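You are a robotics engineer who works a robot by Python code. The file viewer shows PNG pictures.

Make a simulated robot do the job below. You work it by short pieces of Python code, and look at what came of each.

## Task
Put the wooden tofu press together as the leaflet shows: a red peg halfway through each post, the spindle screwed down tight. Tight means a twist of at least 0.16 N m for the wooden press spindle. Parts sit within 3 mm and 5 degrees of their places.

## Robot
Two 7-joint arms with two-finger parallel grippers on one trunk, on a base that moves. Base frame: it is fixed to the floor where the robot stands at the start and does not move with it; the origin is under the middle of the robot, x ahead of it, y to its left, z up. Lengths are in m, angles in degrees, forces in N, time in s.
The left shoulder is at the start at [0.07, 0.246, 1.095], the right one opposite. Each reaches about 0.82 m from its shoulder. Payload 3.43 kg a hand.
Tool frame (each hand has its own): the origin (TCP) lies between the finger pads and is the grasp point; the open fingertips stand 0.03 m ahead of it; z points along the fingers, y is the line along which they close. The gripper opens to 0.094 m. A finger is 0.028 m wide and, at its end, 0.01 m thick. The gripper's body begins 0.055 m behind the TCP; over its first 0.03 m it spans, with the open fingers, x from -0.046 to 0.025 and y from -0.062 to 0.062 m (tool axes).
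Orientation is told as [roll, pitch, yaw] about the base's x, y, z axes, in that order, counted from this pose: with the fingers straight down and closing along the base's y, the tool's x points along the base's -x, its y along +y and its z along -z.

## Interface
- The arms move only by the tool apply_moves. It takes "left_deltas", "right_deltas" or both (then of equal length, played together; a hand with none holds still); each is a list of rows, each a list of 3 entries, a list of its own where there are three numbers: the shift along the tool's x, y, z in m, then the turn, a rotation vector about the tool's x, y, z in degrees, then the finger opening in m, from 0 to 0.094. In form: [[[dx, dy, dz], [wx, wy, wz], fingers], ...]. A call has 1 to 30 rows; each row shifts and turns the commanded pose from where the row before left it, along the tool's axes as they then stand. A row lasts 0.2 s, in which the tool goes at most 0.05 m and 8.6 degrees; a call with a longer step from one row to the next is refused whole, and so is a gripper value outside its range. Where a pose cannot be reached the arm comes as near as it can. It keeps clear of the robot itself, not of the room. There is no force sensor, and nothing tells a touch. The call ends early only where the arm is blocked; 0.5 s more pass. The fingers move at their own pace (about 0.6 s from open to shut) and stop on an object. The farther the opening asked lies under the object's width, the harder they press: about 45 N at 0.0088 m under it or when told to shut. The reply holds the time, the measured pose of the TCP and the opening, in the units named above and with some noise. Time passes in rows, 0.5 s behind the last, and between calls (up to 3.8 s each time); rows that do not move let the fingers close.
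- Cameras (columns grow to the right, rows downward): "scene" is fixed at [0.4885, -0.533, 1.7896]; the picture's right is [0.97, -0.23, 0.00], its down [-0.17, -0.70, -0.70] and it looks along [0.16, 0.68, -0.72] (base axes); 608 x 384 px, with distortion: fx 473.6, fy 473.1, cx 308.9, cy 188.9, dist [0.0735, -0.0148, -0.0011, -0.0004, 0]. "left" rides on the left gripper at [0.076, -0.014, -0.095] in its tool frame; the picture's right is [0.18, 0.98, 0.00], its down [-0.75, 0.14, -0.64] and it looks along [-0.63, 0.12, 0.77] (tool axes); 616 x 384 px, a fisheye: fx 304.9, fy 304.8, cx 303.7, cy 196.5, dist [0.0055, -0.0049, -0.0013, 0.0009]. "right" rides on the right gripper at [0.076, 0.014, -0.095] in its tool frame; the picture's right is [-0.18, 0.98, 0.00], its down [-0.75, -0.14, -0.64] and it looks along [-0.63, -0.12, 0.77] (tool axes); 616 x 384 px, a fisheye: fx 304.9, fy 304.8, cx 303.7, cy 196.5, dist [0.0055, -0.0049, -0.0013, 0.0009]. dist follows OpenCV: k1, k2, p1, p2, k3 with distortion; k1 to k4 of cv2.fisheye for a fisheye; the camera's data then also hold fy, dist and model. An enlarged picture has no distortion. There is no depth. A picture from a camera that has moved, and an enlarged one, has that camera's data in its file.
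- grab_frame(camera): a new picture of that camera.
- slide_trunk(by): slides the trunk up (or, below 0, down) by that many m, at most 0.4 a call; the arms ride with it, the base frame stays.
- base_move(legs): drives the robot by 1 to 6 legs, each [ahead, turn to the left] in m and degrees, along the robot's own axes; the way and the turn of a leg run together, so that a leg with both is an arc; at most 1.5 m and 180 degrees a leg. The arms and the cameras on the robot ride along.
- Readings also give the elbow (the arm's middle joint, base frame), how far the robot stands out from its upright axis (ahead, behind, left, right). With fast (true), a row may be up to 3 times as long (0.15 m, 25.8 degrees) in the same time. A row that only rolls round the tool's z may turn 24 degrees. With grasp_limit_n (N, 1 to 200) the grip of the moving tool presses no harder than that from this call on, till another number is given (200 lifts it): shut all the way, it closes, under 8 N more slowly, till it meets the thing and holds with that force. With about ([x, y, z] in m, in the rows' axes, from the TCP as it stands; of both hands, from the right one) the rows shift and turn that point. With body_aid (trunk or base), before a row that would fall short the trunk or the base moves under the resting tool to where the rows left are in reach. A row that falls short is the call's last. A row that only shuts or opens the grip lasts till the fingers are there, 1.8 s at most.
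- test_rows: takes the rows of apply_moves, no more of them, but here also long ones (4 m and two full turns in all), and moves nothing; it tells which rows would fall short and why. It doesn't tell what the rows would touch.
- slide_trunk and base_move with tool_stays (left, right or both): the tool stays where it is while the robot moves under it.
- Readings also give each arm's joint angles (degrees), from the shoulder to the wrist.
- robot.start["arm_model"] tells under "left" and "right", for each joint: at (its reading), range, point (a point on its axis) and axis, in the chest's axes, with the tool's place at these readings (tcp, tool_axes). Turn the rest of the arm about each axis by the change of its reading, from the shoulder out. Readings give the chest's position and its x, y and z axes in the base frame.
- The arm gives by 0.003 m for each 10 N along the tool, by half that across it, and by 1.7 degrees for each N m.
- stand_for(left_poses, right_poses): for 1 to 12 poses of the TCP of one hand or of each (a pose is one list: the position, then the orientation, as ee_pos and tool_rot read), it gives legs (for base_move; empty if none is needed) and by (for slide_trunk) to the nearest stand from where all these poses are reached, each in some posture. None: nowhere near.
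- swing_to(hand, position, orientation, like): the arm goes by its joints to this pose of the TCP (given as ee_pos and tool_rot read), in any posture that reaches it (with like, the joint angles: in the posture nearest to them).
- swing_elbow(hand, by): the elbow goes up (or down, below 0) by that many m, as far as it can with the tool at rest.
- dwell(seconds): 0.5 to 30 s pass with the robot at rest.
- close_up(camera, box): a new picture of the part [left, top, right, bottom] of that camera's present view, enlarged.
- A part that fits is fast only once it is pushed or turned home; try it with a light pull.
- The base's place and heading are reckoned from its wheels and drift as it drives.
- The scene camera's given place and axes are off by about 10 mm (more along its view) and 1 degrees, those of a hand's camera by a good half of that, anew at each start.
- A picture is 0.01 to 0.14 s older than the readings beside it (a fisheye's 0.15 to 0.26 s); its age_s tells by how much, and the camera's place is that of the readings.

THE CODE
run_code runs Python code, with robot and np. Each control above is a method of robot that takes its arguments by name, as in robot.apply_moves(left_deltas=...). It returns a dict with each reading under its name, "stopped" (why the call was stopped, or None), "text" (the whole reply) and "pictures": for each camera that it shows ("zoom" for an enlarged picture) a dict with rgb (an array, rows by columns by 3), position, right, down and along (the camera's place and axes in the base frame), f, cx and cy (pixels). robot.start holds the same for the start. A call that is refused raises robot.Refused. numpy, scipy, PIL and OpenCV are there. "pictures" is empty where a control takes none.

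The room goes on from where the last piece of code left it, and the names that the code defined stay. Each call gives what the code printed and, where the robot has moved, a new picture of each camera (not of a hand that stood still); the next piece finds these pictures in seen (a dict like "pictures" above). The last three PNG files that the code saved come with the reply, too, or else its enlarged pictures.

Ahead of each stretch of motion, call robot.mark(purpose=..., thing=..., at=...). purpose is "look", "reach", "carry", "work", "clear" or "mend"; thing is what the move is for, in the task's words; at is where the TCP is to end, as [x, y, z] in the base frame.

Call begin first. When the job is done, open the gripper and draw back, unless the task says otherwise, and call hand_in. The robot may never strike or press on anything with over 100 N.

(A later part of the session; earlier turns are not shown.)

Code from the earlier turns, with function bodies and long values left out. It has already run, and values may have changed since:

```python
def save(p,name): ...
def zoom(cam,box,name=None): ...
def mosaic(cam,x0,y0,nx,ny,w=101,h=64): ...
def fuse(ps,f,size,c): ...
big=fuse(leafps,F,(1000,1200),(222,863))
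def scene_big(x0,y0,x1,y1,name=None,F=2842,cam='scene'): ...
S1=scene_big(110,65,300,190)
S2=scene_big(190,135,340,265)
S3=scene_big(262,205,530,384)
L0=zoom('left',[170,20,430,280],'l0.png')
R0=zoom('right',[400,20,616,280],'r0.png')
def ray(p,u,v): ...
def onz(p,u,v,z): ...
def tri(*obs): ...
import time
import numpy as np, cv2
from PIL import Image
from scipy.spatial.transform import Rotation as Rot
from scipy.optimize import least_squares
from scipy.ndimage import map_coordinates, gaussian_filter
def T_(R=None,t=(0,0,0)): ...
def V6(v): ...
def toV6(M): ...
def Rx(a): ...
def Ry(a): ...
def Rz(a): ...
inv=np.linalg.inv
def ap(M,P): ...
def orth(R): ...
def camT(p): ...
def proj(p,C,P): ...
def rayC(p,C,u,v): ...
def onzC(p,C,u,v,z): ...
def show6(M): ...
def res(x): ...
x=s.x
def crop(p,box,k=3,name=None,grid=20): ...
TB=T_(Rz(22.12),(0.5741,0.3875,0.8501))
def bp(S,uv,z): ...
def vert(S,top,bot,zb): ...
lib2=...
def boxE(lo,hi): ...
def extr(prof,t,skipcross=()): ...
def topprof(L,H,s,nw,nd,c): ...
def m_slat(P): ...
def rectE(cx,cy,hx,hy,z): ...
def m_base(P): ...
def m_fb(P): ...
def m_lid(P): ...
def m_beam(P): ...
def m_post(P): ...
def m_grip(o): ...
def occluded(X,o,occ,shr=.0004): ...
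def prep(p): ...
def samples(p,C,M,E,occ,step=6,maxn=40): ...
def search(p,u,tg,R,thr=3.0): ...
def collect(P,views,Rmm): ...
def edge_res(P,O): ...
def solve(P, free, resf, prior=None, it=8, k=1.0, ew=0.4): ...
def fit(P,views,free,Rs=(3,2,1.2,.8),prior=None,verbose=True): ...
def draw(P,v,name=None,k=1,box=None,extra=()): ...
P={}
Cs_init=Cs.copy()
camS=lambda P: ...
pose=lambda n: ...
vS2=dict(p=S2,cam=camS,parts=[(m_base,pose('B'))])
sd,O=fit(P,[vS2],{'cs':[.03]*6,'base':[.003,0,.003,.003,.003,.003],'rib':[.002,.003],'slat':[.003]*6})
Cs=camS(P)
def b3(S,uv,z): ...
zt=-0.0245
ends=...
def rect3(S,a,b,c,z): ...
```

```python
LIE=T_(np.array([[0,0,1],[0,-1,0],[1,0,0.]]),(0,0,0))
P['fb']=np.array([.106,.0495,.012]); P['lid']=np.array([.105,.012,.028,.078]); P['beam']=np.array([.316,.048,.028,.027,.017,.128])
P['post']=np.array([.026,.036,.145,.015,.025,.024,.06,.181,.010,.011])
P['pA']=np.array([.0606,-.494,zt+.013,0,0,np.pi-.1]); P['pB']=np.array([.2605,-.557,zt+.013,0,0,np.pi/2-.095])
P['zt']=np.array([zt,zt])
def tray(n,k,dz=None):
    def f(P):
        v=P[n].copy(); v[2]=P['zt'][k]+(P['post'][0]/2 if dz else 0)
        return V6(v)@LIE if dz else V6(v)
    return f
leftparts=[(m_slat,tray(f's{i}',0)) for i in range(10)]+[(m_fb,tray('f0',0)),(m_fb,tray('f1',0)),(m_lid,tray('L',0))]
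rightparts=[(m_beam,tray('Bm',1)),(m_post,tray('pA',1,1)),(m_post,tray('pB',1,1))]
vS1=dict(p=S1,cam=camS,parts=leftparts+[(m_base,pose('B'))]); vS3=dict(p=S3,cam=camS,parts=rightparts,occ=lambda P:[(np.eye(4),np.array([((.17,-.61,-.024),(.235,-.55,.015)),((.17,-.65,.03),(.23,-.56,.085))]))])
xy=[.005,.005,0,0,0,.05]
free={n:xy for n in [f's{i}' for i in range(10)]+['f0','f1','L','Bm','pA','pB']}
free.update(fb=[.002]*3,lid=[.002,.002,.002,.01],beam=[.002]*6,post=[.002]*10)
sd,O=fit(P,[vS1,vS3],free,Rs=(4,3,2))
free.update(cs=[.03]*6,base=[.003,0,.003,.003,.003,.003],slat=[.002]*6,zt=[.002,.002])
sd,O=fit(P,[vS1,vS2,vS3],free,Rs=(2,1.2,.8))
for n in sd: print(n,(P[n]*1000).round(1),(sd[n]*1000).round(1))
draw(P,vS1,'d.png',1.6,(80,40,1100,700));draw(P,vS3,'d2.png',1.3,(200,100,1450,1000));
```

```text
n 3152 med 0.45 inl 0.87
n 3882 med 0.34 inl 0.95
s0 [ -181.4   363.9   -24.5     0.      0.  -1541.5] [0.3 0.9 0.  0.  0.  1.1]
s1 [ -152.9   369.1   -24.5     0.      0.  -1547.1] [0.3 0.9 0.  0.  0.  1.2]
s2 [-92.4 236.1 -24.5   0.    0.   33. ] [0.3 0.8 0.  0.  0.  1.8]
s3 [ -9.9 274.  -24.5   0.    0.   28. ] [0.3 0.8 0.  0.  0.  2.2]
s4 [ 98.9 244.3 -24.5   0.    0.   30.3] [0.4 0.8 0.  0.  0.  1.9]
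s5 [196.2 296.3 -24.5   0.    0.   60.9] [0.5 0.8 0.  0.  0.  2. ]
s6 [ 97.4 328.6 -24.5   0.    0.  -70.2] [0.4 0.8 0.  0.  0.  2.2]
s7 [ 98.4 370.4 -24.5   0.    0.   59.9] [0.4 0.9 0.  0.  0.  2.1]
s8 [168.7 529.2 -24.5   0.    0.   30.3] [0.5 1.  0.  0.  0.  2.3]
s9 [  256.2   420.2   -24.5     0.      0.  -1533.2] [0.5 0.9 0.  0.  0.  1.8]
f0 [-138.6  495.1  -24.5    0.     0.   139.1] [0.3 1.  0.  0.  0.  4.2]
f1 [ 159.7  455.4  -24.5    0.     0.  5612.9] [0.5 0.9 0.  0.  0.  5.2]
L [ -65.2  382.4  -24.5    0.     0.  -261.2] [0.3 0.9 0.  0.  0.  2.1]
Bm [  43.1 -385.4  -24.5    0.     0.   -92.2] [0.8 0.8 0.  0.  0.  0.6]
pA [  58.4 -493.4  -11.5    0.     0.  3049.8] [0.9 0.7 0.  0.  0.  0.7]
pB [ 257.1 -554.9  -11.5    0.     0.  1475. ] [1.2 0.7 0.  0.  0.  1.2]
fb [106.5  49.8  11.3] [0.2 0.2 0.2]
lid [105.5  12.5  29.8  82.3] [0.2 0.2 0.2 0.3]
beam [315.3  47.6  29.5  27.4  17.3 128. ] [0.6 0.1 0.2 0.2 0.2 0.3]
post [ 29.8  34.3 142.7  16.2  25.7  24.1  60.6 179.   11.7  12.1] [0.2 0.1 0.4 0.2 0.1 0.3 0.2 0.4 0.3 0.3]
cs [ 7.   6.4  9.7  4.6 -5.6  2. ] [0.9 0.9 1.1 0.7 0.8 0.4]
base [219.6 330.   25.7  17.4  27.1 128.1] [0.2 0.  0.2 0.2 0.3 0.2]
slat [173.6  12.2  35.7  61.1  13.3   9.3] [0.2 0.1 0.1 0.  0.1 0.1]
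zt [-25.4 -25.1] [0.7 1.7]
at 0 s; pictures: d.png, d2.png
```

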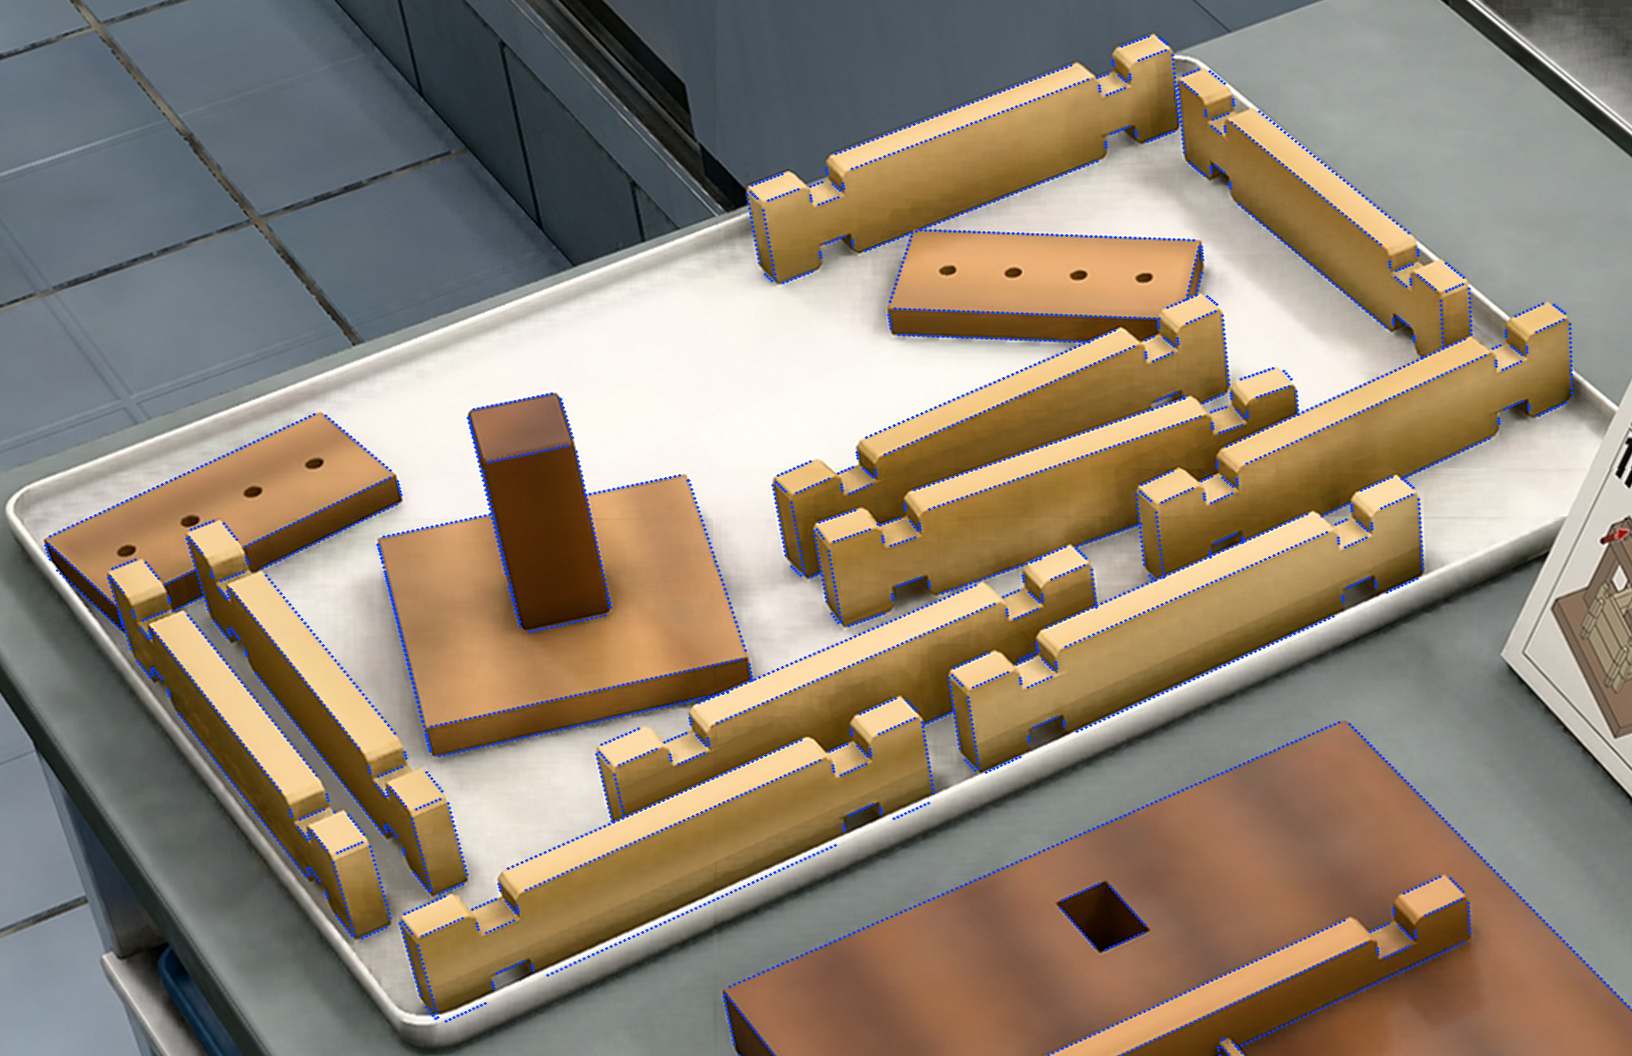

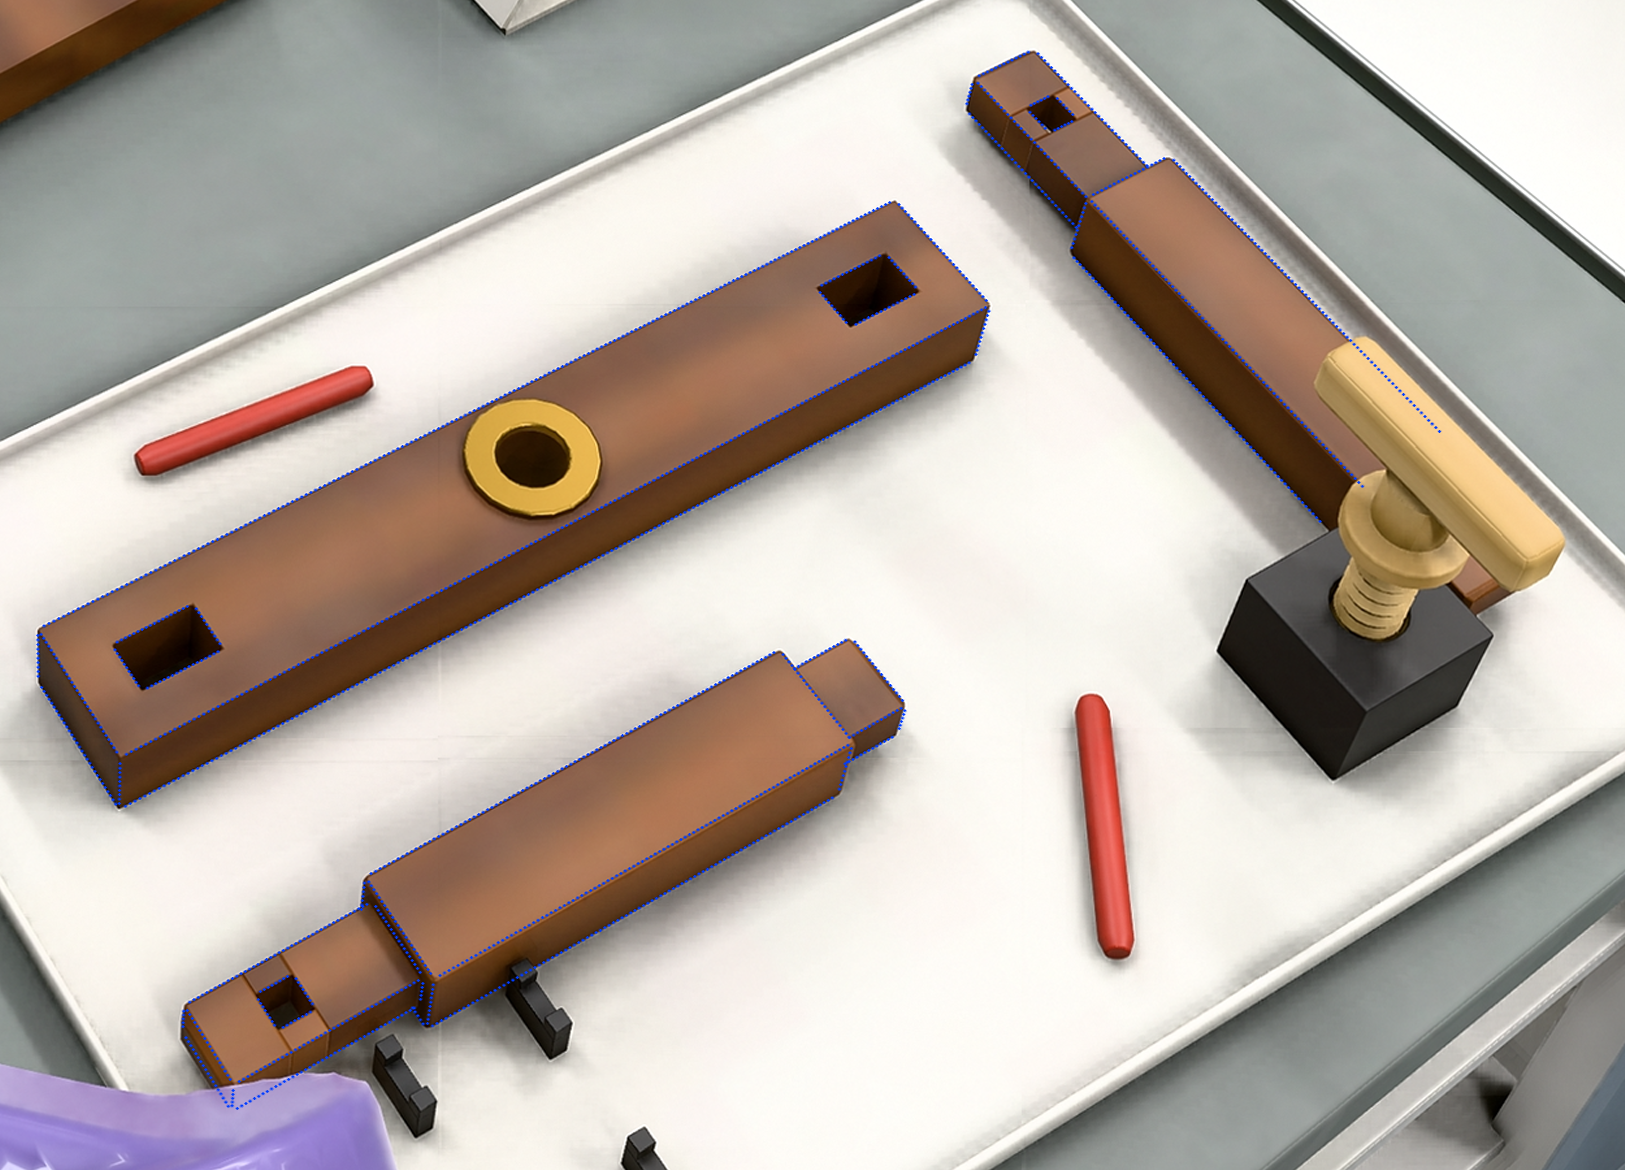

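```python
Cs=camS(P); zt=-.025
mm=lambda a:(np.array(a)*1000).round(1)
print('peg0',mm(b3(S3,(307,457),zt+.0045)),mm(b3(S3,(484,391),zt+.0045)))
print('peg1',mm(b3(S3,(1040,638),zt+.0045)),mm(b3(S3,(1059,832),zt+.0045)))
print('holder',vert(S3,(1251,648),(1227,699),zt),vert(S3,(1159,546),(1137,602),zt),[mm(b3(S3,u,zt+.039)) for u in [(1159,546),(1251,648),(1348,589),(1255,565)]])
hc=b3(S3,(1255,565),zt+.039)
for z in np.arange(0.03,0.12,.01): print(round(z,3),proj(S3,Cs,np.r_[hc[:2],z]).round(0),end=';')
print()
print('rests',[mm(b3(S3,u,zt)) for u in [(523,972),(627,912),(718,1046)]])
print('rtray',[mm(b3(S3,u,zt+.008)) for u in [(55,520),(980,72),(1530,630),(300,940),(840,1060)]])
print('ltray',[mm(b3(S1,u,zt+.008)) for u in [(85,355),(822,76),(345,680),(1050,370),(1085,290)]])
print('table',[mm(b3(S1,u,zt-.002)) for u in [(20,357),(957,24),(235,740)]],[mm(b3(S3,u,zt-.002)) for u in [(1597,665),(1100,1060),(1060,10)]],mm(b3(S2,(105,775),zt-.002)))
BIG=dict(S1);BIG.update(rgb=big,cx=222,cy=863)
a=b3(BIG,(56,577),zt);b=b3(BIG,(528,1081),zt);print('leaf',mm(a),mm(b),mm(b3(BIG,(850,920),zt)))
for uv,y in [((302,59),a[1]),((882,512),b[1])]:
    o,d=rayC(BIG,Cs,*uv); print(mm(o+d*(y-o[1])/d[1]))
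print('robot base',[mm(onz(R0,u,v,z)) for z in (0.2,0.3) for u,v in [(190,195),(262,172),(125,122),(350,40)]])
print(show6(inv(TB)))
crop(S3,(1120,340,1420,710),3,'c.png');
Rb=zoom('right',[330,0,530,125],'rb.png')
```

```text
peg0 [ -44.6 -305.   -20.5] [  33.4 -320.8  -20.5]
peg1 [ 137.3 -532.5  -20.5] [  85.1 -592.4  -20.5]
holder (array([ 179. , -590.2,  -25. ]), np.float64(37.1), np.float64(0.5)) (array([ 182.3, -541.8,  -25. ]), np.float64(39.7), np.float64(1.3)) [array([ 182.6, -541.2,   14. ]), array([ 177.7, -590.5,   14. ]), array([ 226.6, -594.8,   14. ]), array([ 206. , -567.7,   14. ])]
0.03 [1266.  542.];0.04 [1273.  527.];0.05 [1280.  512.];0.06 [1287.  497.];0.07 [1294.  482.];0.08 [1301.  466.];0.09 [1308.  451.];0.1 [1316.  435.];0.11 [1323.  418.];
rests [array([-105.3, -519.6,  -25. ]), array([ -61.1, -523.8,  -25. ]), array([ -66.6, -578.8,  -25. ])]
rtray [array([-144.1, -273.7,  -17. ]), array([ 323.1, -314.9,  -17. ]), array([ 291.5, -639.2,  -17. ]), array([-164.8, -468. ,  -17. ]), array([ -38.8, -608.4,  -17. ])]
ltray [array([-197. ,  541.9,  -17. ]), array([277.1, 555.2, -17. ]), array([-185. ,  220.6,  -17. ]), array([230.7, 228.4, -17. ]), array([287.4, 278.2, -17. ])]
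table [array([-224.6,  574.7,  -27. ]), array([386.5, 573.3, -27. ]), array([-242.7,  222.8,  -27. ])] [array([ 307.5, -661.7,  -27. ]), array([  38.7, -657.9,  -27. ]), array([ 389.3, -303.5,  -27. ])] [-228.5 -109.8  -27. ]
leaf [182.5 186.2 -25. ] [ 163.7 -231.   -25. ] [ 352.6 -241.5  -25. ]
[337.4 186.2 231.4]
[ 324.2 -231.   225. ]
robot base [array([258.9, -89.4, 200. ]), array([255.5,  93.6, 200. ]), array([ 118.5, -246.7,  200. ]), array([111.3, 241.4, 200. ]), array([ 277.5, -114.6,  300. ]), array([274.5,  50.7, 300. ]), array([ 150.7, -256.6,  300. ]), array([144.3, 184.1, 300. ])]
[-677.76 -142.8  -850.1     0.      0.    -22.12]
at 0 s; pictures: c.png, rb.png
```

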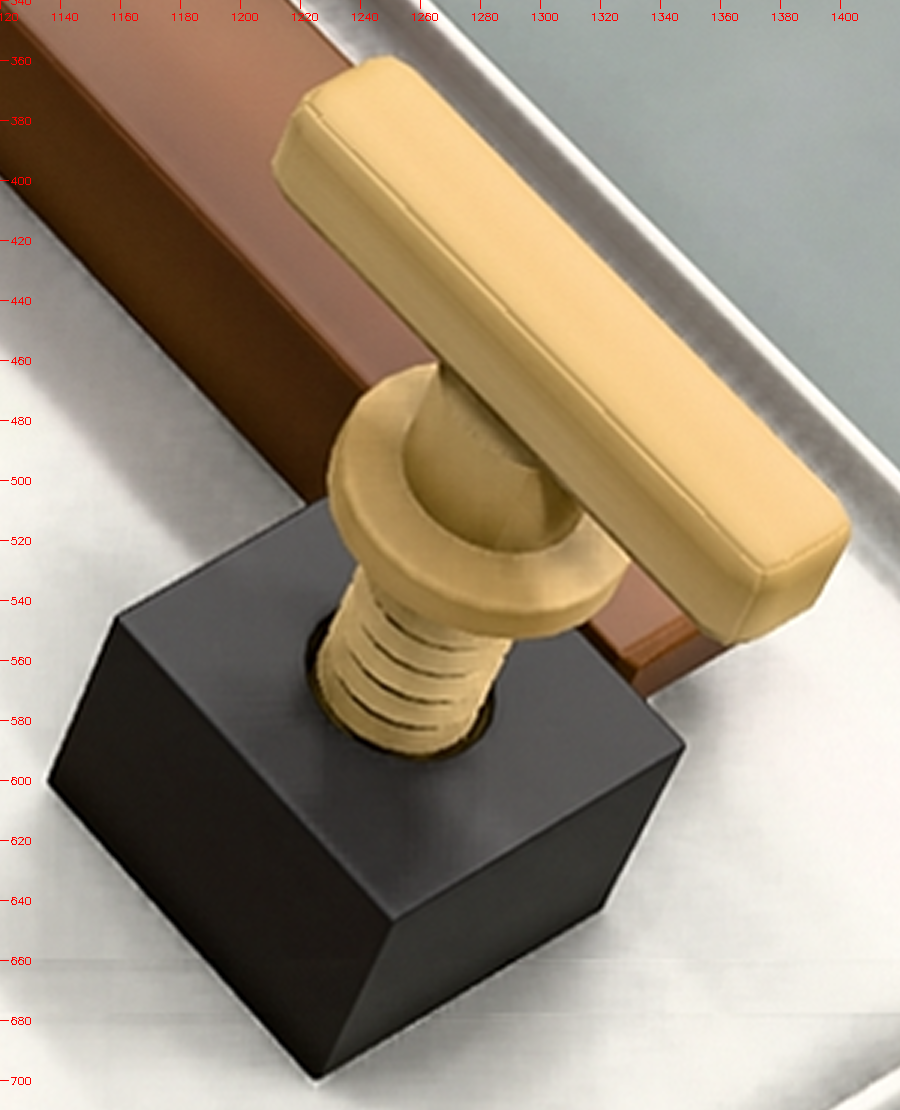

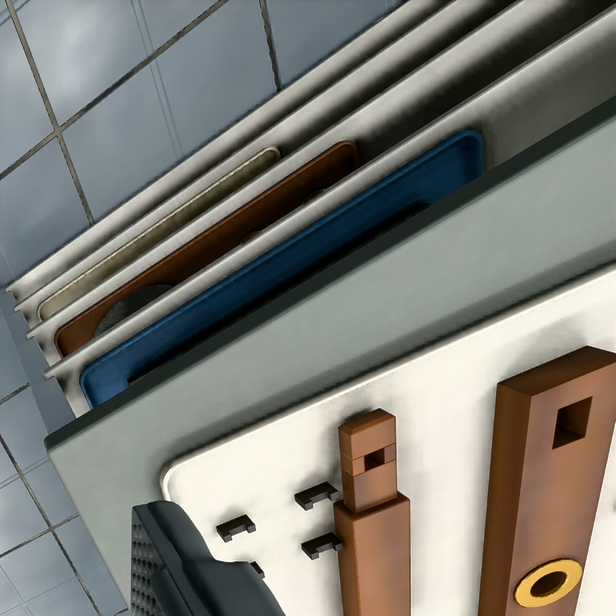

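```python
G0=scene_big(40,0,150,90); 
Cs=camS(P)
crop(G0,(100,60,500,500),2.5,'g.png')
# floor map in start base frame
xs=np.arange(-1.5,2.0,.004); ys=np.arange(-2.2,2.0,.004)
X,Y=np.meshgrid(xs[::-1],ys[::-1],indexing='ij'); Q=np.stack([X,Y,0*X],-1)
outs=[]
for c in ('left','right'):
    p=robot.start['pictures'][c]; uv=proj(p,camT(p),Q).astype(np.float32)
    o=cv2.remap(p['rgb'],uv[...,0],uv[...,1],cv2.INTER_LINEAR); outs.append(o)
o=np.where((Y>0.1)[...,None],outs[0],outs[1]).copy()
def px(x,y): return (int((ys[-1]-y)/.004),int((xs[-1]-x)/.004))
cv2.circle(o,px(0,0),int(.3/.004),(255,0,0),1);cv2.circle(o,px(0,0),int(.7/.004),(255,0,0),1)
for a in [(-.545,.232),(-.545,-.32),(-.908,-.847)]:
    b=ap(TB,[*a,0]); cv2.circle(o,px(*b[:2]),4,(255,255,0),-1)
save(o,'floor.png')
```

```text
at 0 s; pictures: g.png, floor.png
```

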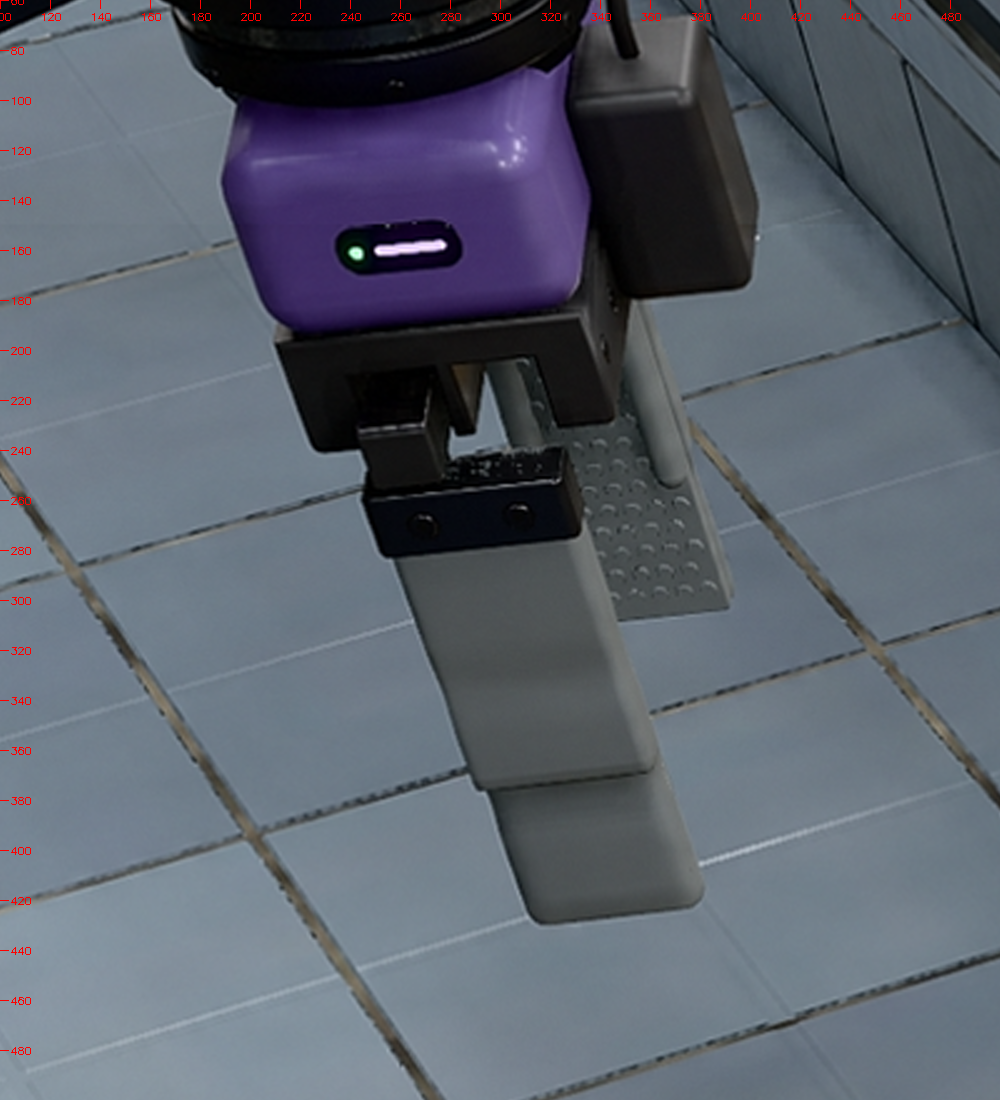

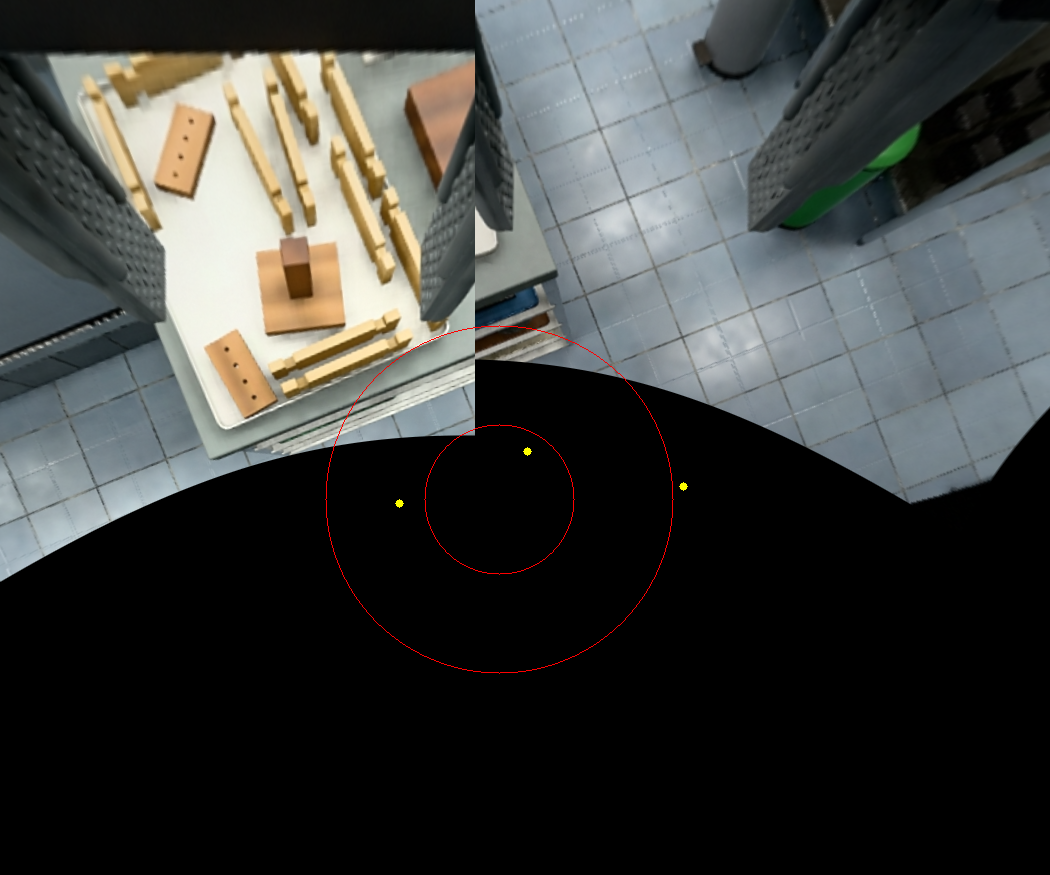

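```python
lib3=r'''
AM=robot.start['arm_model']
def skew(a): return np.array([[0,-a[2],a[1]],[a[2],0,-a[0]],[-a[1],a[0],0]])
def fk(h,q,jac=False):
    m=AM[h]; M=np.eye(4); axs=[];pts=[]
    for i in range(7):
        a=np.array(m['axis'][i]);a=a/np.linalg.norm(a); p=np.array(m['point'][i]); th=np.radians(q[i]-m['at'][i]); K=skew(a)
        axs.append(M[:3,:3]@a); pts.append(M[:3,:3]@p+M[:3,3])
        R=np.eye(3)+np.sin(th)*K+(1-np.cos(th))*K@K
        M=M@T_(R,p-R@p)
    M=M@T_(orth(np.array(m['tool_axes']).T),m['tcp'])
    if jac:
        axs=np.array(axs);pts=np.array(pts)
        return M,np.r_[np.cross(axs,M[:3,3]-pts).T,axs.T],pts
    return M
def ik(h,M,q0,it=60,cen=.02):
    rg=np.array(AM[h]['range']); q=np.array(q0,float); mid=rg.mean(1); hw=(rg[:,1]-rg[:,0])/2
    for k in range(it):
        F,J,pts=fk(h,q,True)
        e=np.r_[M[:3,3]-F[:3,3],.2*Rot.from_matrix(M[:3,:3]@F[:3,:3].T).as_rotvec()]; J=J.copy(); J[3:]*=.2
        if np.linalg.norm(e)<2e-4 and k>3: break
        Ji=J.T@inv(J@J.T+1e-4*np.eye(6)); dq=Ji@e
        z=-cen*10*((q-mid)/hw)**7; dq+=(np.eye(7)-Ji@J)@z
        dq=np.degrees(dq); dq*=min(1,15/(np.abs(dq).max()+1e-9)); q=np.clip(q+dq,rg[:,0],rg[:,1])
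    return q,np.linalg.norm(e),min((q-rg[:,0]).min(),(rg[:,1]-q).min())
R0tool=np.diag([-1.,1,-1])
def toolR(yaw,tilt=0,side=0):   # tilt>0: fingers point ahead (the way the camera looks)
    return Rz(yaw)@Ry(-tilt)@Rx(side)@R0tool
def rpy2R(rpy): return Rot.from_euler('xyz',rpy,degrees=True).as_matrix()@R0tool
def R2rpy(R): return Rot.from_matrix(R@R0tool.T).as_euler('xyz',degrees=True)
'''
open('lib3.py','w').write(lib3); exec(lib3)
qL=np.array(robot.start['left_joint angles']); qR=np.array(robot.start['right_joint angles'])
F_,J_,pts_=fk('left',qL,True); print(F_, np.linalg.norm(pts_[3]-pts_[1]),np.linalg.norm(pts_[5]-pts_[3]))
def chest(bx,by,hd,zc=1.095): return T_(Rz(hd),(bx,by,zc-.8501))
def track(h,Ch,poses,q):
    out=[];prev=fk(h,q)
    for name,M in poses:
        M=inv(Ch)@M; rv=Rot.from_matrix(prev[:3,:3].T@M[:3,:3]).as_rotvec(); n=int(max(np.linalg.norm(M[:3,3]-prev[:3,3])/.04,np.linalg.norm(rv)/.15))+1
        we=0;wm=999
        for k in range(1,n+1):
            Mk=T_(prev[:3,:3]@Rot.from_rotvec(rv*k/n).as_matrix(),prev[:3,3]+(M[:3,3]-prev[:3,3])*k/n)
            q,e,mg=ik(h,Mk,q,25); we=max(we,e);wm=min(wm,mg)
        prev=M; out.append((name,q.round(0),round(we*1000,1),round(wm)))
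    return out
def gp(n,yaw,z,tilt=0): return (n,T_(toolR(yaw,tilt),(P[n][0],P[n][1],z)))
def pp(x,y,z,yaw,tilt=0): return ('place',T_(toolR(yaw,tilt),(x,y,z)))
for hd,by,zc in [(-60,.2,1.095),(-60,.2,1.2),(-80,.25,1.2)]:
    Ch=chest(-.545,by,hd,zc); print('stand',hd,by,zc,ap(Ch,[.07,.246,0]))
    for o in track('left',Ch,[('via',T_(toolR(0),(0,.4,.15))),gp('f0',8,.01),pp(.028,0,.03,-90),gp('f1',-38,.01),pp(-.028,0,.03,-90),gp('s0',-90,.02),pp(-.061,0,.05,-90),gp('s9',-90,.02),pp(.061,0,.05,-90),gp('s2',0,.02),pp(0,.061,.07,0),gp('s8',0,.02),pp(0,-.061,.1,0),gp('s5',0,.02),pp(-.061,0,.12,-90),gp('L',-15,.06)],qL): print(o)
```

```text
[[-1.      0.0005  0.0005  0.2192]
 [ 0.0005  1.      0.0004  0.6944]
 [-0.0005  0.0004 -1.      0.0626]
 [ 0.      0.      0.      1.    ]] 0.29106112441304455 0.3357614629465388
stand -60 0.2 1.095 [-0.297   0.2624  0.2449]
('via', array([135.,   6., -98., 126.,  73., -80., -44.]), np.float64(0.2), 11)
('f0', array([ 134.,   38., -101.,  137.,   95.,  -62.,  -90.]), np.float64(0.1), 6)
('place', array([138.,  -8., -31., 107.,  52., -51., -65.]), np.float64(45.1), 0)
('f1', array([134.,  43., -78.,  86.,  65., -64., -71.]), np.float64(0.0), 19)
('place', array([144., -14., -25., 117.,  53., -47., -65.]), np.float64(0.1), 9)
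('s0', array([ 154.,  -16.,  -95.,  144.,   55.,  -42., -152.]), np.float64(248.2), 0)
('place', array([153., -11., -18., 123.,  40., -44., -54.]), np.float64(245.1), 0)
('s9', array([134.,  54., -65.,  57.,  48., -74., -97.]), np.float64(0.0), 16)
('place', array([135.,  -9., -37., 101.,  57., -60., -66.]), np.float64(0.0), 14)
('s2', array([151., -11., -53., 144.,  74., -39., -37.]), np.float64(87.5), 0)
('place', array([149., -12., -35., 121.,  52., -53.,  18.]), np.float64(47.3), 0)
('s8', array([137.,  53., -86.,  73.,  66., -72., -33.]), np.float64(0.0), 15)
('place', array([145., -14., -27., 102.,  50., -64.,  42.]), np.float64(0.1), 6)
('s5', array([138.,  32., -59.,  87.,  44., -58.,  -6.]), np.float64(0.0), 13)
('place', array([163., -13., -19., 121.,  39., -57., -46.]), np.float64(0.1), 7)
('L', array([133.,   7., -89., 142.,  82., -63., -78.]), np.float64(33.9), 0)
stand -60 0.2 1.2 [-0.297   0.2624  0.3499]
('via', array([133.,  16., -85., 128.,  80., -62., -57.]), np.float64(0.2), 11)
('f0', array([ 131.,   55.,  -83.,  130.,  113.,  -52., -105.]), np.float64(0.0), 11)
('place', array([122.,  -6., -29., 103.,  62., -41., -77.]), np.float64(0.1), 3)
('f1', array([121.,  53., -63.,  80.,  68., -55., -76.]), np.float64(0.0), 22)
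('place', array([128.,  -8., -22., 113.,  60., -33., -77.]), np.float64(0.0), 15)
('s0', array([128.,  35., -64., 144., -68.,  49., -60.]), np.float64(111.3), 0)
('place', array([140.,  32.,   2., 119., -49., -35.,  13.]), np.float64(125.3), 0)
('s9', array([138.,  73., -42.,  49.,  11., -63., -86.]), np.float64(0.1), 10)
('place', array([129.,  10., -22.,  97.,  30., -38., -59.]), np.float64(0.0), 30)
('s2', array([156.,  36., -46., 144.,  33.,   9., -33.]), np.float64(7.1), 0)
('place', array([136.,  -2., -29., 119.,  54., -34.,   7.]), np.float64(0.1), 2)
('s8', array([130.,  65., -71.,  67.,  58., -59., -35.]), np.float64(0.0), 23)
('place', array([132., -12., -25., 101.,  53., -50.,  33.]), np.float64(0.1), 11)
('s5', array([126.,  43., -47.,  81.,  42., -46., -10.]), np.float64(0.0), 16)
('place', array([150.,  -3., -14., 122.,  28., -35., -49.]), np.float64(0.0), 20)
('L', array([ 139.,   27.,  -74.,  139.,   93.,  -38., -101.]), np.float64(11.3), 0)
stand -80 0.25 1.2 [-0.2906  0.2238  0.3499]
('via', array([ 134.,   38., -104.,  126.,   88.,  -69.,  -63.]), np.float64(0.2), 12)
('f0', array([131.,  76., -98., 125., 120., -69., -98.]), np.float64(0.0), 15)
('place', array([119.,   6., -46., 109.,  80., -46., -91.]), np.float64(0.1), 4)
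('f1', array([118.,  72., -80.,  76.,  88., -67., -81.]), np.float64(0.0), 30)
('place', array([123.,  -0., -41., 119.,  84., -41., -94.]), np.float64(0.0), 22)
('s0', array([  71.,   33.,  -41.,  144.,  164., -104., -168.]), np.float64(80.1), 0)
('place', array([128.,  -6., -39., 126.,  84., -40., -93.]), np.float64(103.2), 0)
('s9', array([ 117.,   81.,  -71.,   46.,   73.,  -73., -107.]), np.float64(0.0), 18)
('place', array([119.,   8., -50., 104.,  77., -52., -87.]), np.float64(0.0), 31)
('s2', array([127.,  27., -59., 144., 124., -42., -84.]), np.float64(19.2), 0)
('place', array([130.,   4., -51., 125.,  79., -43., -12.]), np.float64(2.8), 0)
('s8', array([122.,  85., -90.,  61.,  91., -75., -40.]), np.float64(0.0), 19)
('place', array([125.,  -7., -48., 109.,  76., -57.,  17.]), np.float64(0.0), 16)
('s5', array([118.,  54., -69.,  82.,  77., -59., -26.]), np.float64(0.0), 21)
('place', array([139., -11., -43., 129.,  71., -47., -80.]), np.float64(0.1), 12)
('L', array([ 127.,   46.,  -88.,  136.,  109.,  -61., -100.]), np.float64(24.9), 0)
at 0 s; pictures: none, as the robot has not moved
```

```python
Ra=zoom('right',[60,0,400,60],'ra.png'); Lw=zoom('left',[100,0,560,60],'lw.png')
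print(Ra['f'],Ra['cx'],Ra['cy'],Lw['f'],Lw['cx'],Lw['cy'])
```

```text
368.8 474.5 589.6 259.4 248.9 511.0
at 0 s; pictures: ra.png, lw.png
```

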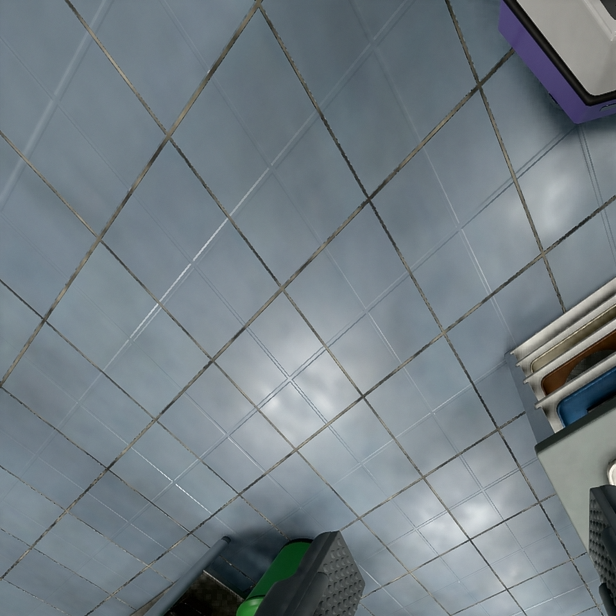

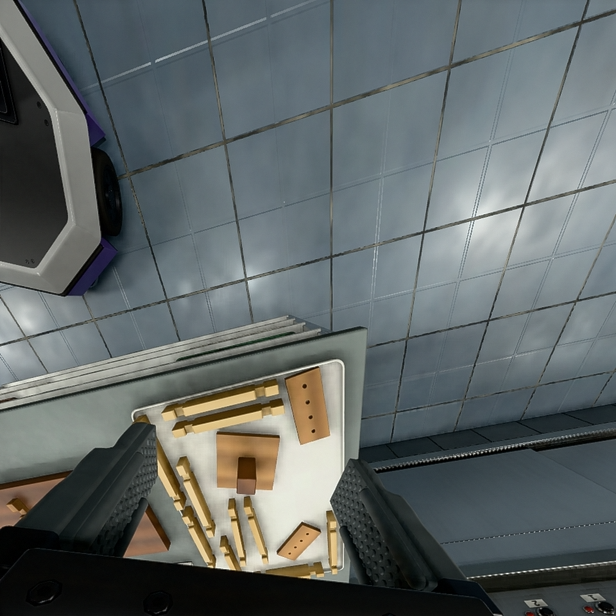

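```python
def best(h,Ch,M,seeds):
    b=(-99,None)
    for s in seeds:
        q,e,mg=ik(h,inv(Ch)@M,s,40,cen=.05)
        sc=mg if e<1e-3 else -e*1000
        if sc>b[0]: b=(sc,q)
    return b
seeds=[[130,30,-60,100,60,-60,-60],[125,5,-30,105,50,-40,20]]
poses=[gp('f0',8,.01),gp('f1',-38,.01),gp('s0',-88,.02),gp('s0',-88,.14),gp('s9',-88,.02),gp('s2',0,.02),gp('s2',0,.15),gp('s8',0,.02),gp('L',-15,.06),pp(-.061,0,.05,-90),pp(-.061,0,.18,-90),pp(.061,0,.05,-90),pp(0,.061,.07,0),pp(0,-.061,.1,0)]
t=time.time()
for hd in (-45,-65,-85):
  for by in (.1,.16,.22,.28):
    row=[]
    for zc in (1.12,1.25):
        Ch=chest(-.55,by,hd,zc)
        row.append([round(best('left',Ch,M,seeds[:1])[0]) for n,M in poses])
    print(hd,by,mm(ap(Ch,[.07,.246,0])[:2]),row[0],row[1])
print(time.time()-t)
```

```text
-45 0.1 [-326.6  224.5] [18, 45, -92, -77, 29, -21, -9, 50, 11, 14, -18, 16, 12, 15] [29, 56, 5, -90, -16, 10, -21, 34, 18, 14, 14, 20, 16, 14]
-45 0.16 [-326.6  284.5] [8, 45, -99, -99, 42, -12, -14, 49, 6, 15, 5, 16, 14, 16] [20, 65, -2, -99, -1, 11, -12, 52, 13, 12, 15, 16, 15, 14]
-45 0.22 [-326.6  344.5] [-4, 46, -99, -99, 48, 3, -50, 49, 2, 15, 12, 15, 15, 17] [13, 61, -26, -99, 29, 14, 3, 62, 11, 12, 15, 14, 14, 15]
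-45 0.28 [-326.6  404.5] [-63, 43, -99, -99, 51, 9, -52, 49, 2, 16, 20, 15, 15, 15] [7, 53, -20, -99, 33, 19, 9, 60, 10, 13, 16, 13, 14, 13]
-65 0.1 [-297.5  140.5] [31, 32, -99, 1, 22, -34, -25, 36, 17, 5, 0, 26, 11, 11] [31, 47, -99, -99, -19, 9, -34, -9, 24, 14, 5, 36, 18, 18]
-65 0.16 [-297.5  200.5] [19, 33, -99, -82, 36, -69, -51, 35, 9, 12, 1, 23, 11, 12] [30, 49, 5, -99, 18, 6, -69, 42, 16, 20, 12, 35, 22, 15]
-65 0.22 [-297.5  260.5] [8, 35, -99, -99, 38, -75, -40, 37, 2, 13, 3, 21, 12, 13] [20, 51, -14, -99, 38, 6, -75, 54, 10, 21, 13, 30, 22, 15]
-65 0.28 [-297.5  320.5] [-12, 37, -99, -99, 40, -45, -25, 39, -20, 14, 10, 20, 13, 15] [12, 53, -53, -99, 46, 8, -45, 55, 6, 15, 14, 26, 17, 15]
-85 0.1 [-298.8   51.7] [37, 32, -44, -82, -40, 6, 7, -39, 31, -13, 2, 24, 10, 14] [34, -15, -85, -48, -55, 17, 6, -60, 32, 8, -13, 30, 16, 18]
-85 0.16 [-298.8  111.7] [32, 30, -99, -32, -10, -8, -3, -2, 22, 2, 1, 27, 10, 18] [40, 38, -99, -52, -32, 11, -8, -25, 29, 11, 2, 34, 17, 23]
-85 0.22 [-298.8  171.7] [24, 37, -99, -37, 35, -52, -41, 37, 13, 9, 3, 32, 14, 16] [33, 39, 9, -99, -12, 7, -52, 28, 20, 17, 9, 39, 20, 30]
-85 0.28 [-298.8  231.7] [13, 31, -99, -99, 30, -72, -54, 35, 5, 17, 6, 35, 19, 17] [24, 37, 1, -99, 30, 6, -72, 42, 13, 25, 17, 46, 25, 27]
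6.048385143280029
at 0 s; pictures: none, as the robot has not moved
```

```python
def TP(x,y,z,yaw,tilt=0): return T_(toolR(yaw,tilt),(x,y,z))
p2={'pA':TP(-.035,-.485,.008,174.7,-45),'pB':TP(.266,-.46,.008,84.5,-45),'L0':TP(-.018,.128,.1,0,45),'R0':TP(-.018,-.128,.1,0,45),'L180':TP(.018,.128,.1,180,45),'R180':TP(.018,-.128,.1,180,45),
 'bm':TP(.043,-.385,.01,-5),'bm+':TP(0,0,.2,90),'bm-':TP(0,0,.2,-90),'pg0':TP(-.03,-.31,.006,-11),'pg1':TP(.095,-.58,.006,49),'pgL':TP(-.03,.128,.205,0),'pgR':TP(-.07,-.128,.205,0),'sp+':TP(.206,-.568,.1,84),'sp-':TP(.206,-.568,.1,-96),'sc':TP(0,0,.31,0)}
print(list(p2))
sdL=[[130,30,-60,100,60,-60,-60],[130,30,-60,100,60,-60,60],[110,100,-90,80,90,-70,-100],[110,100,-90,80,90,-70,100]]
for h,hd,by in [('right',45,-.3),('right',60,-.3),('right',60,-.4),('right',80,-.4),('left',-90,-.25),('left',-110,-.25),('left',-60,-.35)]:
    for zc in (1.15,1.25):
        Ch=chest(-.55,by,hd,zc)
        print(h,hd,by,zc,mm(ap(Ch,[.07,.246*(1 if h=='left' else -1),0])[:2]),[round(best(h,Ch,M,sdL)[0]) for M in p2.values()])
```

```text
['pA', 'pB', 'L0', 'R0', 'L180', 'R180', 'bm', 'bm+', 'bm-', 'pg0', 'pg1', 'pgL', 'pgR', 'sp+', 'sp-', 'sc']
right 45 -0.3 1.15 [-326.6 -424.5] [-46, -6, 12, 21, -89, 44, 28, 17, 9, 17, 47, -7, 5, 51, 52, 15]
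right 45 -0.3 1.25 [-326.6 -424.5] [11, -37, 10, 19, -98, 44, 37, 15, 10, 27, 57, -1, 16, 58, 58, 17]
right 60 -0.3 1.15 [-302.  -362.4] [-32, 41, 19, 7, -45, 39, 23, 20, 10, 9, 48, 15, -7, 53, 55, 13]
right 60 -0.3 1.25 [-302.  -362.4] [12, -9, 17, 15, -57, 45, 32, 25, 12, 19, 56, 15, 12, 59, 62, 14]
right 60 -0.4 1.15 [-302.  -462.4] [-93, 30, 11, 21, -99, 51, 24, 23, 11, 16, 39, -30, 9, 53, 54, 17]
right 60 -0.4 1.25 [-302.  -462.4] [8, -22, -4, 19, -99, 50, 33, 23, 10, 26, 48, -23, 15, 59, 61, 16]
right 80 -0.4 1.15 [-295.6 -373.8] [-48, 44, 24, 8, -41, 38, 21, 21, 14, 8, 45, 25, 7, 51, 52, 18]
right 80 -0.4 1.25 [-295.6 -373.8] [10, -3, 29, 14, -52, 43, 30, 31, 17, 18, 51, 25, 14, 56, 58, 20]
left -90 -0.25 1.15 [-304. -320.] [1, 40, 18, 0, -21, 10, 24, 30, 30, 8, 49, 34, 13, 57, 57, 33]
left -90 -0.25 1.25 [-304. -320.] [16, -12, 30, 9, -30, 9, 33, 42, 23, 19, 57, 40, 10, 55, 55, 28]
left -110 -0.25 1.15 [-342.8 -399.9] [-13, -18, -47, 18, -94, 3, 32, 27, 27, 19, 54, -64, 31, 55, 53, 17]
left -110 -0.25 1.25 [-342.8 -399.9] [14, -45, -50, 25, -99, 5, 41, 29, 29, 28, 62, -37, 28, 52, 51, 27]
left -60 -0.35 1.15 [-302.  -287.6] [2, 41, 9, -40, -1, 8, 26, 37, 27, 8, 24, 30, 9, 35, 48, 20]
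left -60 -0.35 1.25 [-302.  -287.6] [5, -10, 6, 4, -9, 7, 35, 36, 17, 18, 28, 48, 6, 38, 48, 36]
at 0 s; pictures: none, as the robot has not moved
```

```python
print('wheel',mm(onz(Lw,122,190,.1)),mm(onz(Lw,104,138,.1)),mm(onz(Lw,116,252,.1)),'cart foot',mm(ap(inv(TB),onz(Lw,285,317,.1))),mm(ap(inv(TB),onz(Lw,0,384,.1))))
Z0=[zoom('left',b) for b in ([175,30,305,160],[290,30,420,160],[190,150,320,280],[295,150,425,280])]
FL=zoom('left',[110,90,240,220],'fl.png'); FR=zoom('left',[370,125,500,255],'fr.png')
def toolM(r,h='left'): return T_(rpy2R(r[h+'_tool_rot']),r[h+'_ee_pos'])
print(show6(inv(toolM(robot.start))@camT(FL)), show6(inv(toolM(robot.start,'right'))@camT(Ra)))
Xn=T_(orth(np.array([[.1832,.983,0],[-.7532,.141,-.6425],[-.6318,.117,.7663]]).T),(.076,-.014,-.095))
print(show6(Xn))
for p in (FL,FR):
    print([proj(p,Xn,[x,y,.03]).round(0) for x in (.014,-.014) for y in (-.047,.047)])
```

```text
wheel [-13.  284.4 100. ] [-95.5 248.8 100. ] [121.1 249.9 100. ] cart foot [-200.2  547.6 -750.1] [-214.5 -626.8 -750.1]
[ 76.9  -13.3  -96.1  -39.98  -0.06  79.44] [ 75.97  14.4  -94.77 -39.99   0.03 100.64]
[ 76.   -14.   -95.   -39.98  -0.03  79.44]
[array([483., 173.]), array([1223.,  299.]), array([488., 366.]), array([1147.,  465.])]
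[array([-626.,    8.]), array([137., 139.]), array([-620.,  207.]), array([ 58., 310.])]
at 0 s; pictures: fl.png, fr.png
```

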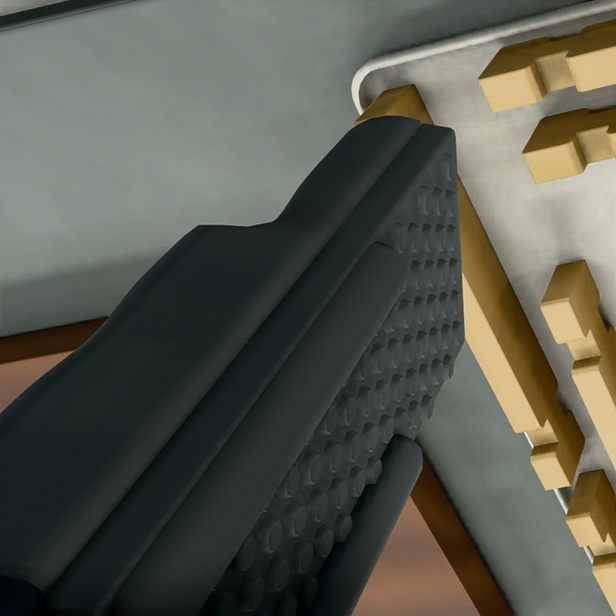

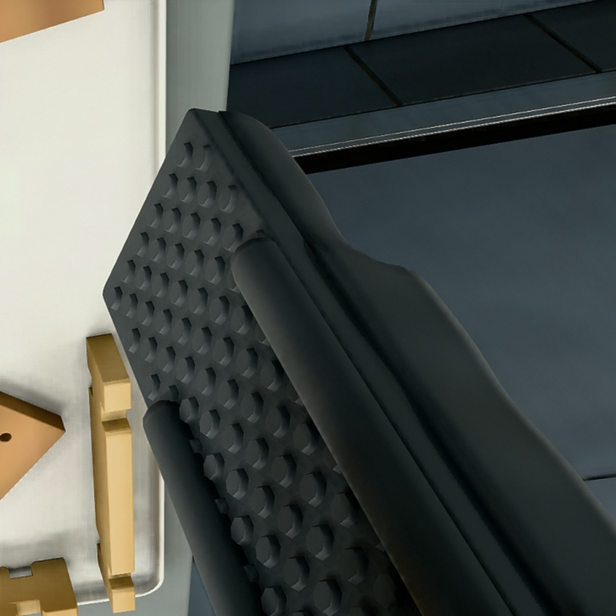

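```python
Xn=T_(Rz(79.44)@Rx(-40),(.076,-.014,-.095))
fobs=[(FL,(455,126),(1,-1)),(FL,(466,341),(-1,-1)),(FR,(190,107),(1,1)),(FR,(102,293),(-1,1))]
def fres(he,g): return np.ravel([proj(p,Xn@V6(he),[s[0]*g[0],s[1]*(.047+g[1]),g[2]])-uv for p,uv,s in fobs])
s=least_squares(lambda x:np.r_[fres(x[:6],x[6:])/2,x[:6]/([.004]*3+[.008]*3),(x[6:]-[.014,.001,.03])/[.0007,.001,.0005]],np.r_[np.zeros(6),.014,.001,.03])
print(show6(V6(s.x[:6])),s.x[6:],s.fun.round(1))
P['he']=s.x[:6].copy(); P['fing']=s.x[6:].copy()
# camera pose of start view in T
Cl0=inv(TB)@camT(L0)@V6(x[6:12]); P['c0']=np.zeros(6)
cam0=lambda P:Cl0@V6(P['c0'])
occ0=lambda P:[(cam0(P)@inv(Xn@V6(P['he'])),m_grip(.094))]
v0=[dict(p=p,cam=cam0,parts=leftparts+[(m_base,pose('B'))],occ=occ0) for p in Z0]
vw=dict(p=L0,cam=cam0,parts=leftparts+[(m_base,pose('B'))],occ=occ0)
draw(P,vw,'d0.png',1.5)
sd,O=fit(P,[vw],{'c0':[.01]*3+[.02]*3},Rs=(7,5,3,2))
sd,O=fit(P,v0,{'c0':[.01]*3+[.02]*3},Rs=(2,1.5,1))
print(show6(cam0(P)),sd)
draw(P,vw,'d.png',1.5);
```

```text
[-1.46  2.37  7.56 -0.03 -0.13  0.11] [0.0143 0.0021 0.0299] [ 0.2  0.4 -0.1 -0.4  0.5 -0.1 -0.7  0.1 -0.4  0.6  1.9 -0.1 -0.3  0.2  0.4  1.1 -0.1]
n 1046 med 0.65 inl 0.76
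n 2534 med 0.56 inl 0.81
[-287.46  428.17  396.45  140.72   -0.2    78.73] {'c0': array([0.0002, 0.0002, 0.0001, 0.0004, 0.0004, 0.0003])}
at 0 s; pictures: d0.png, d.png
```

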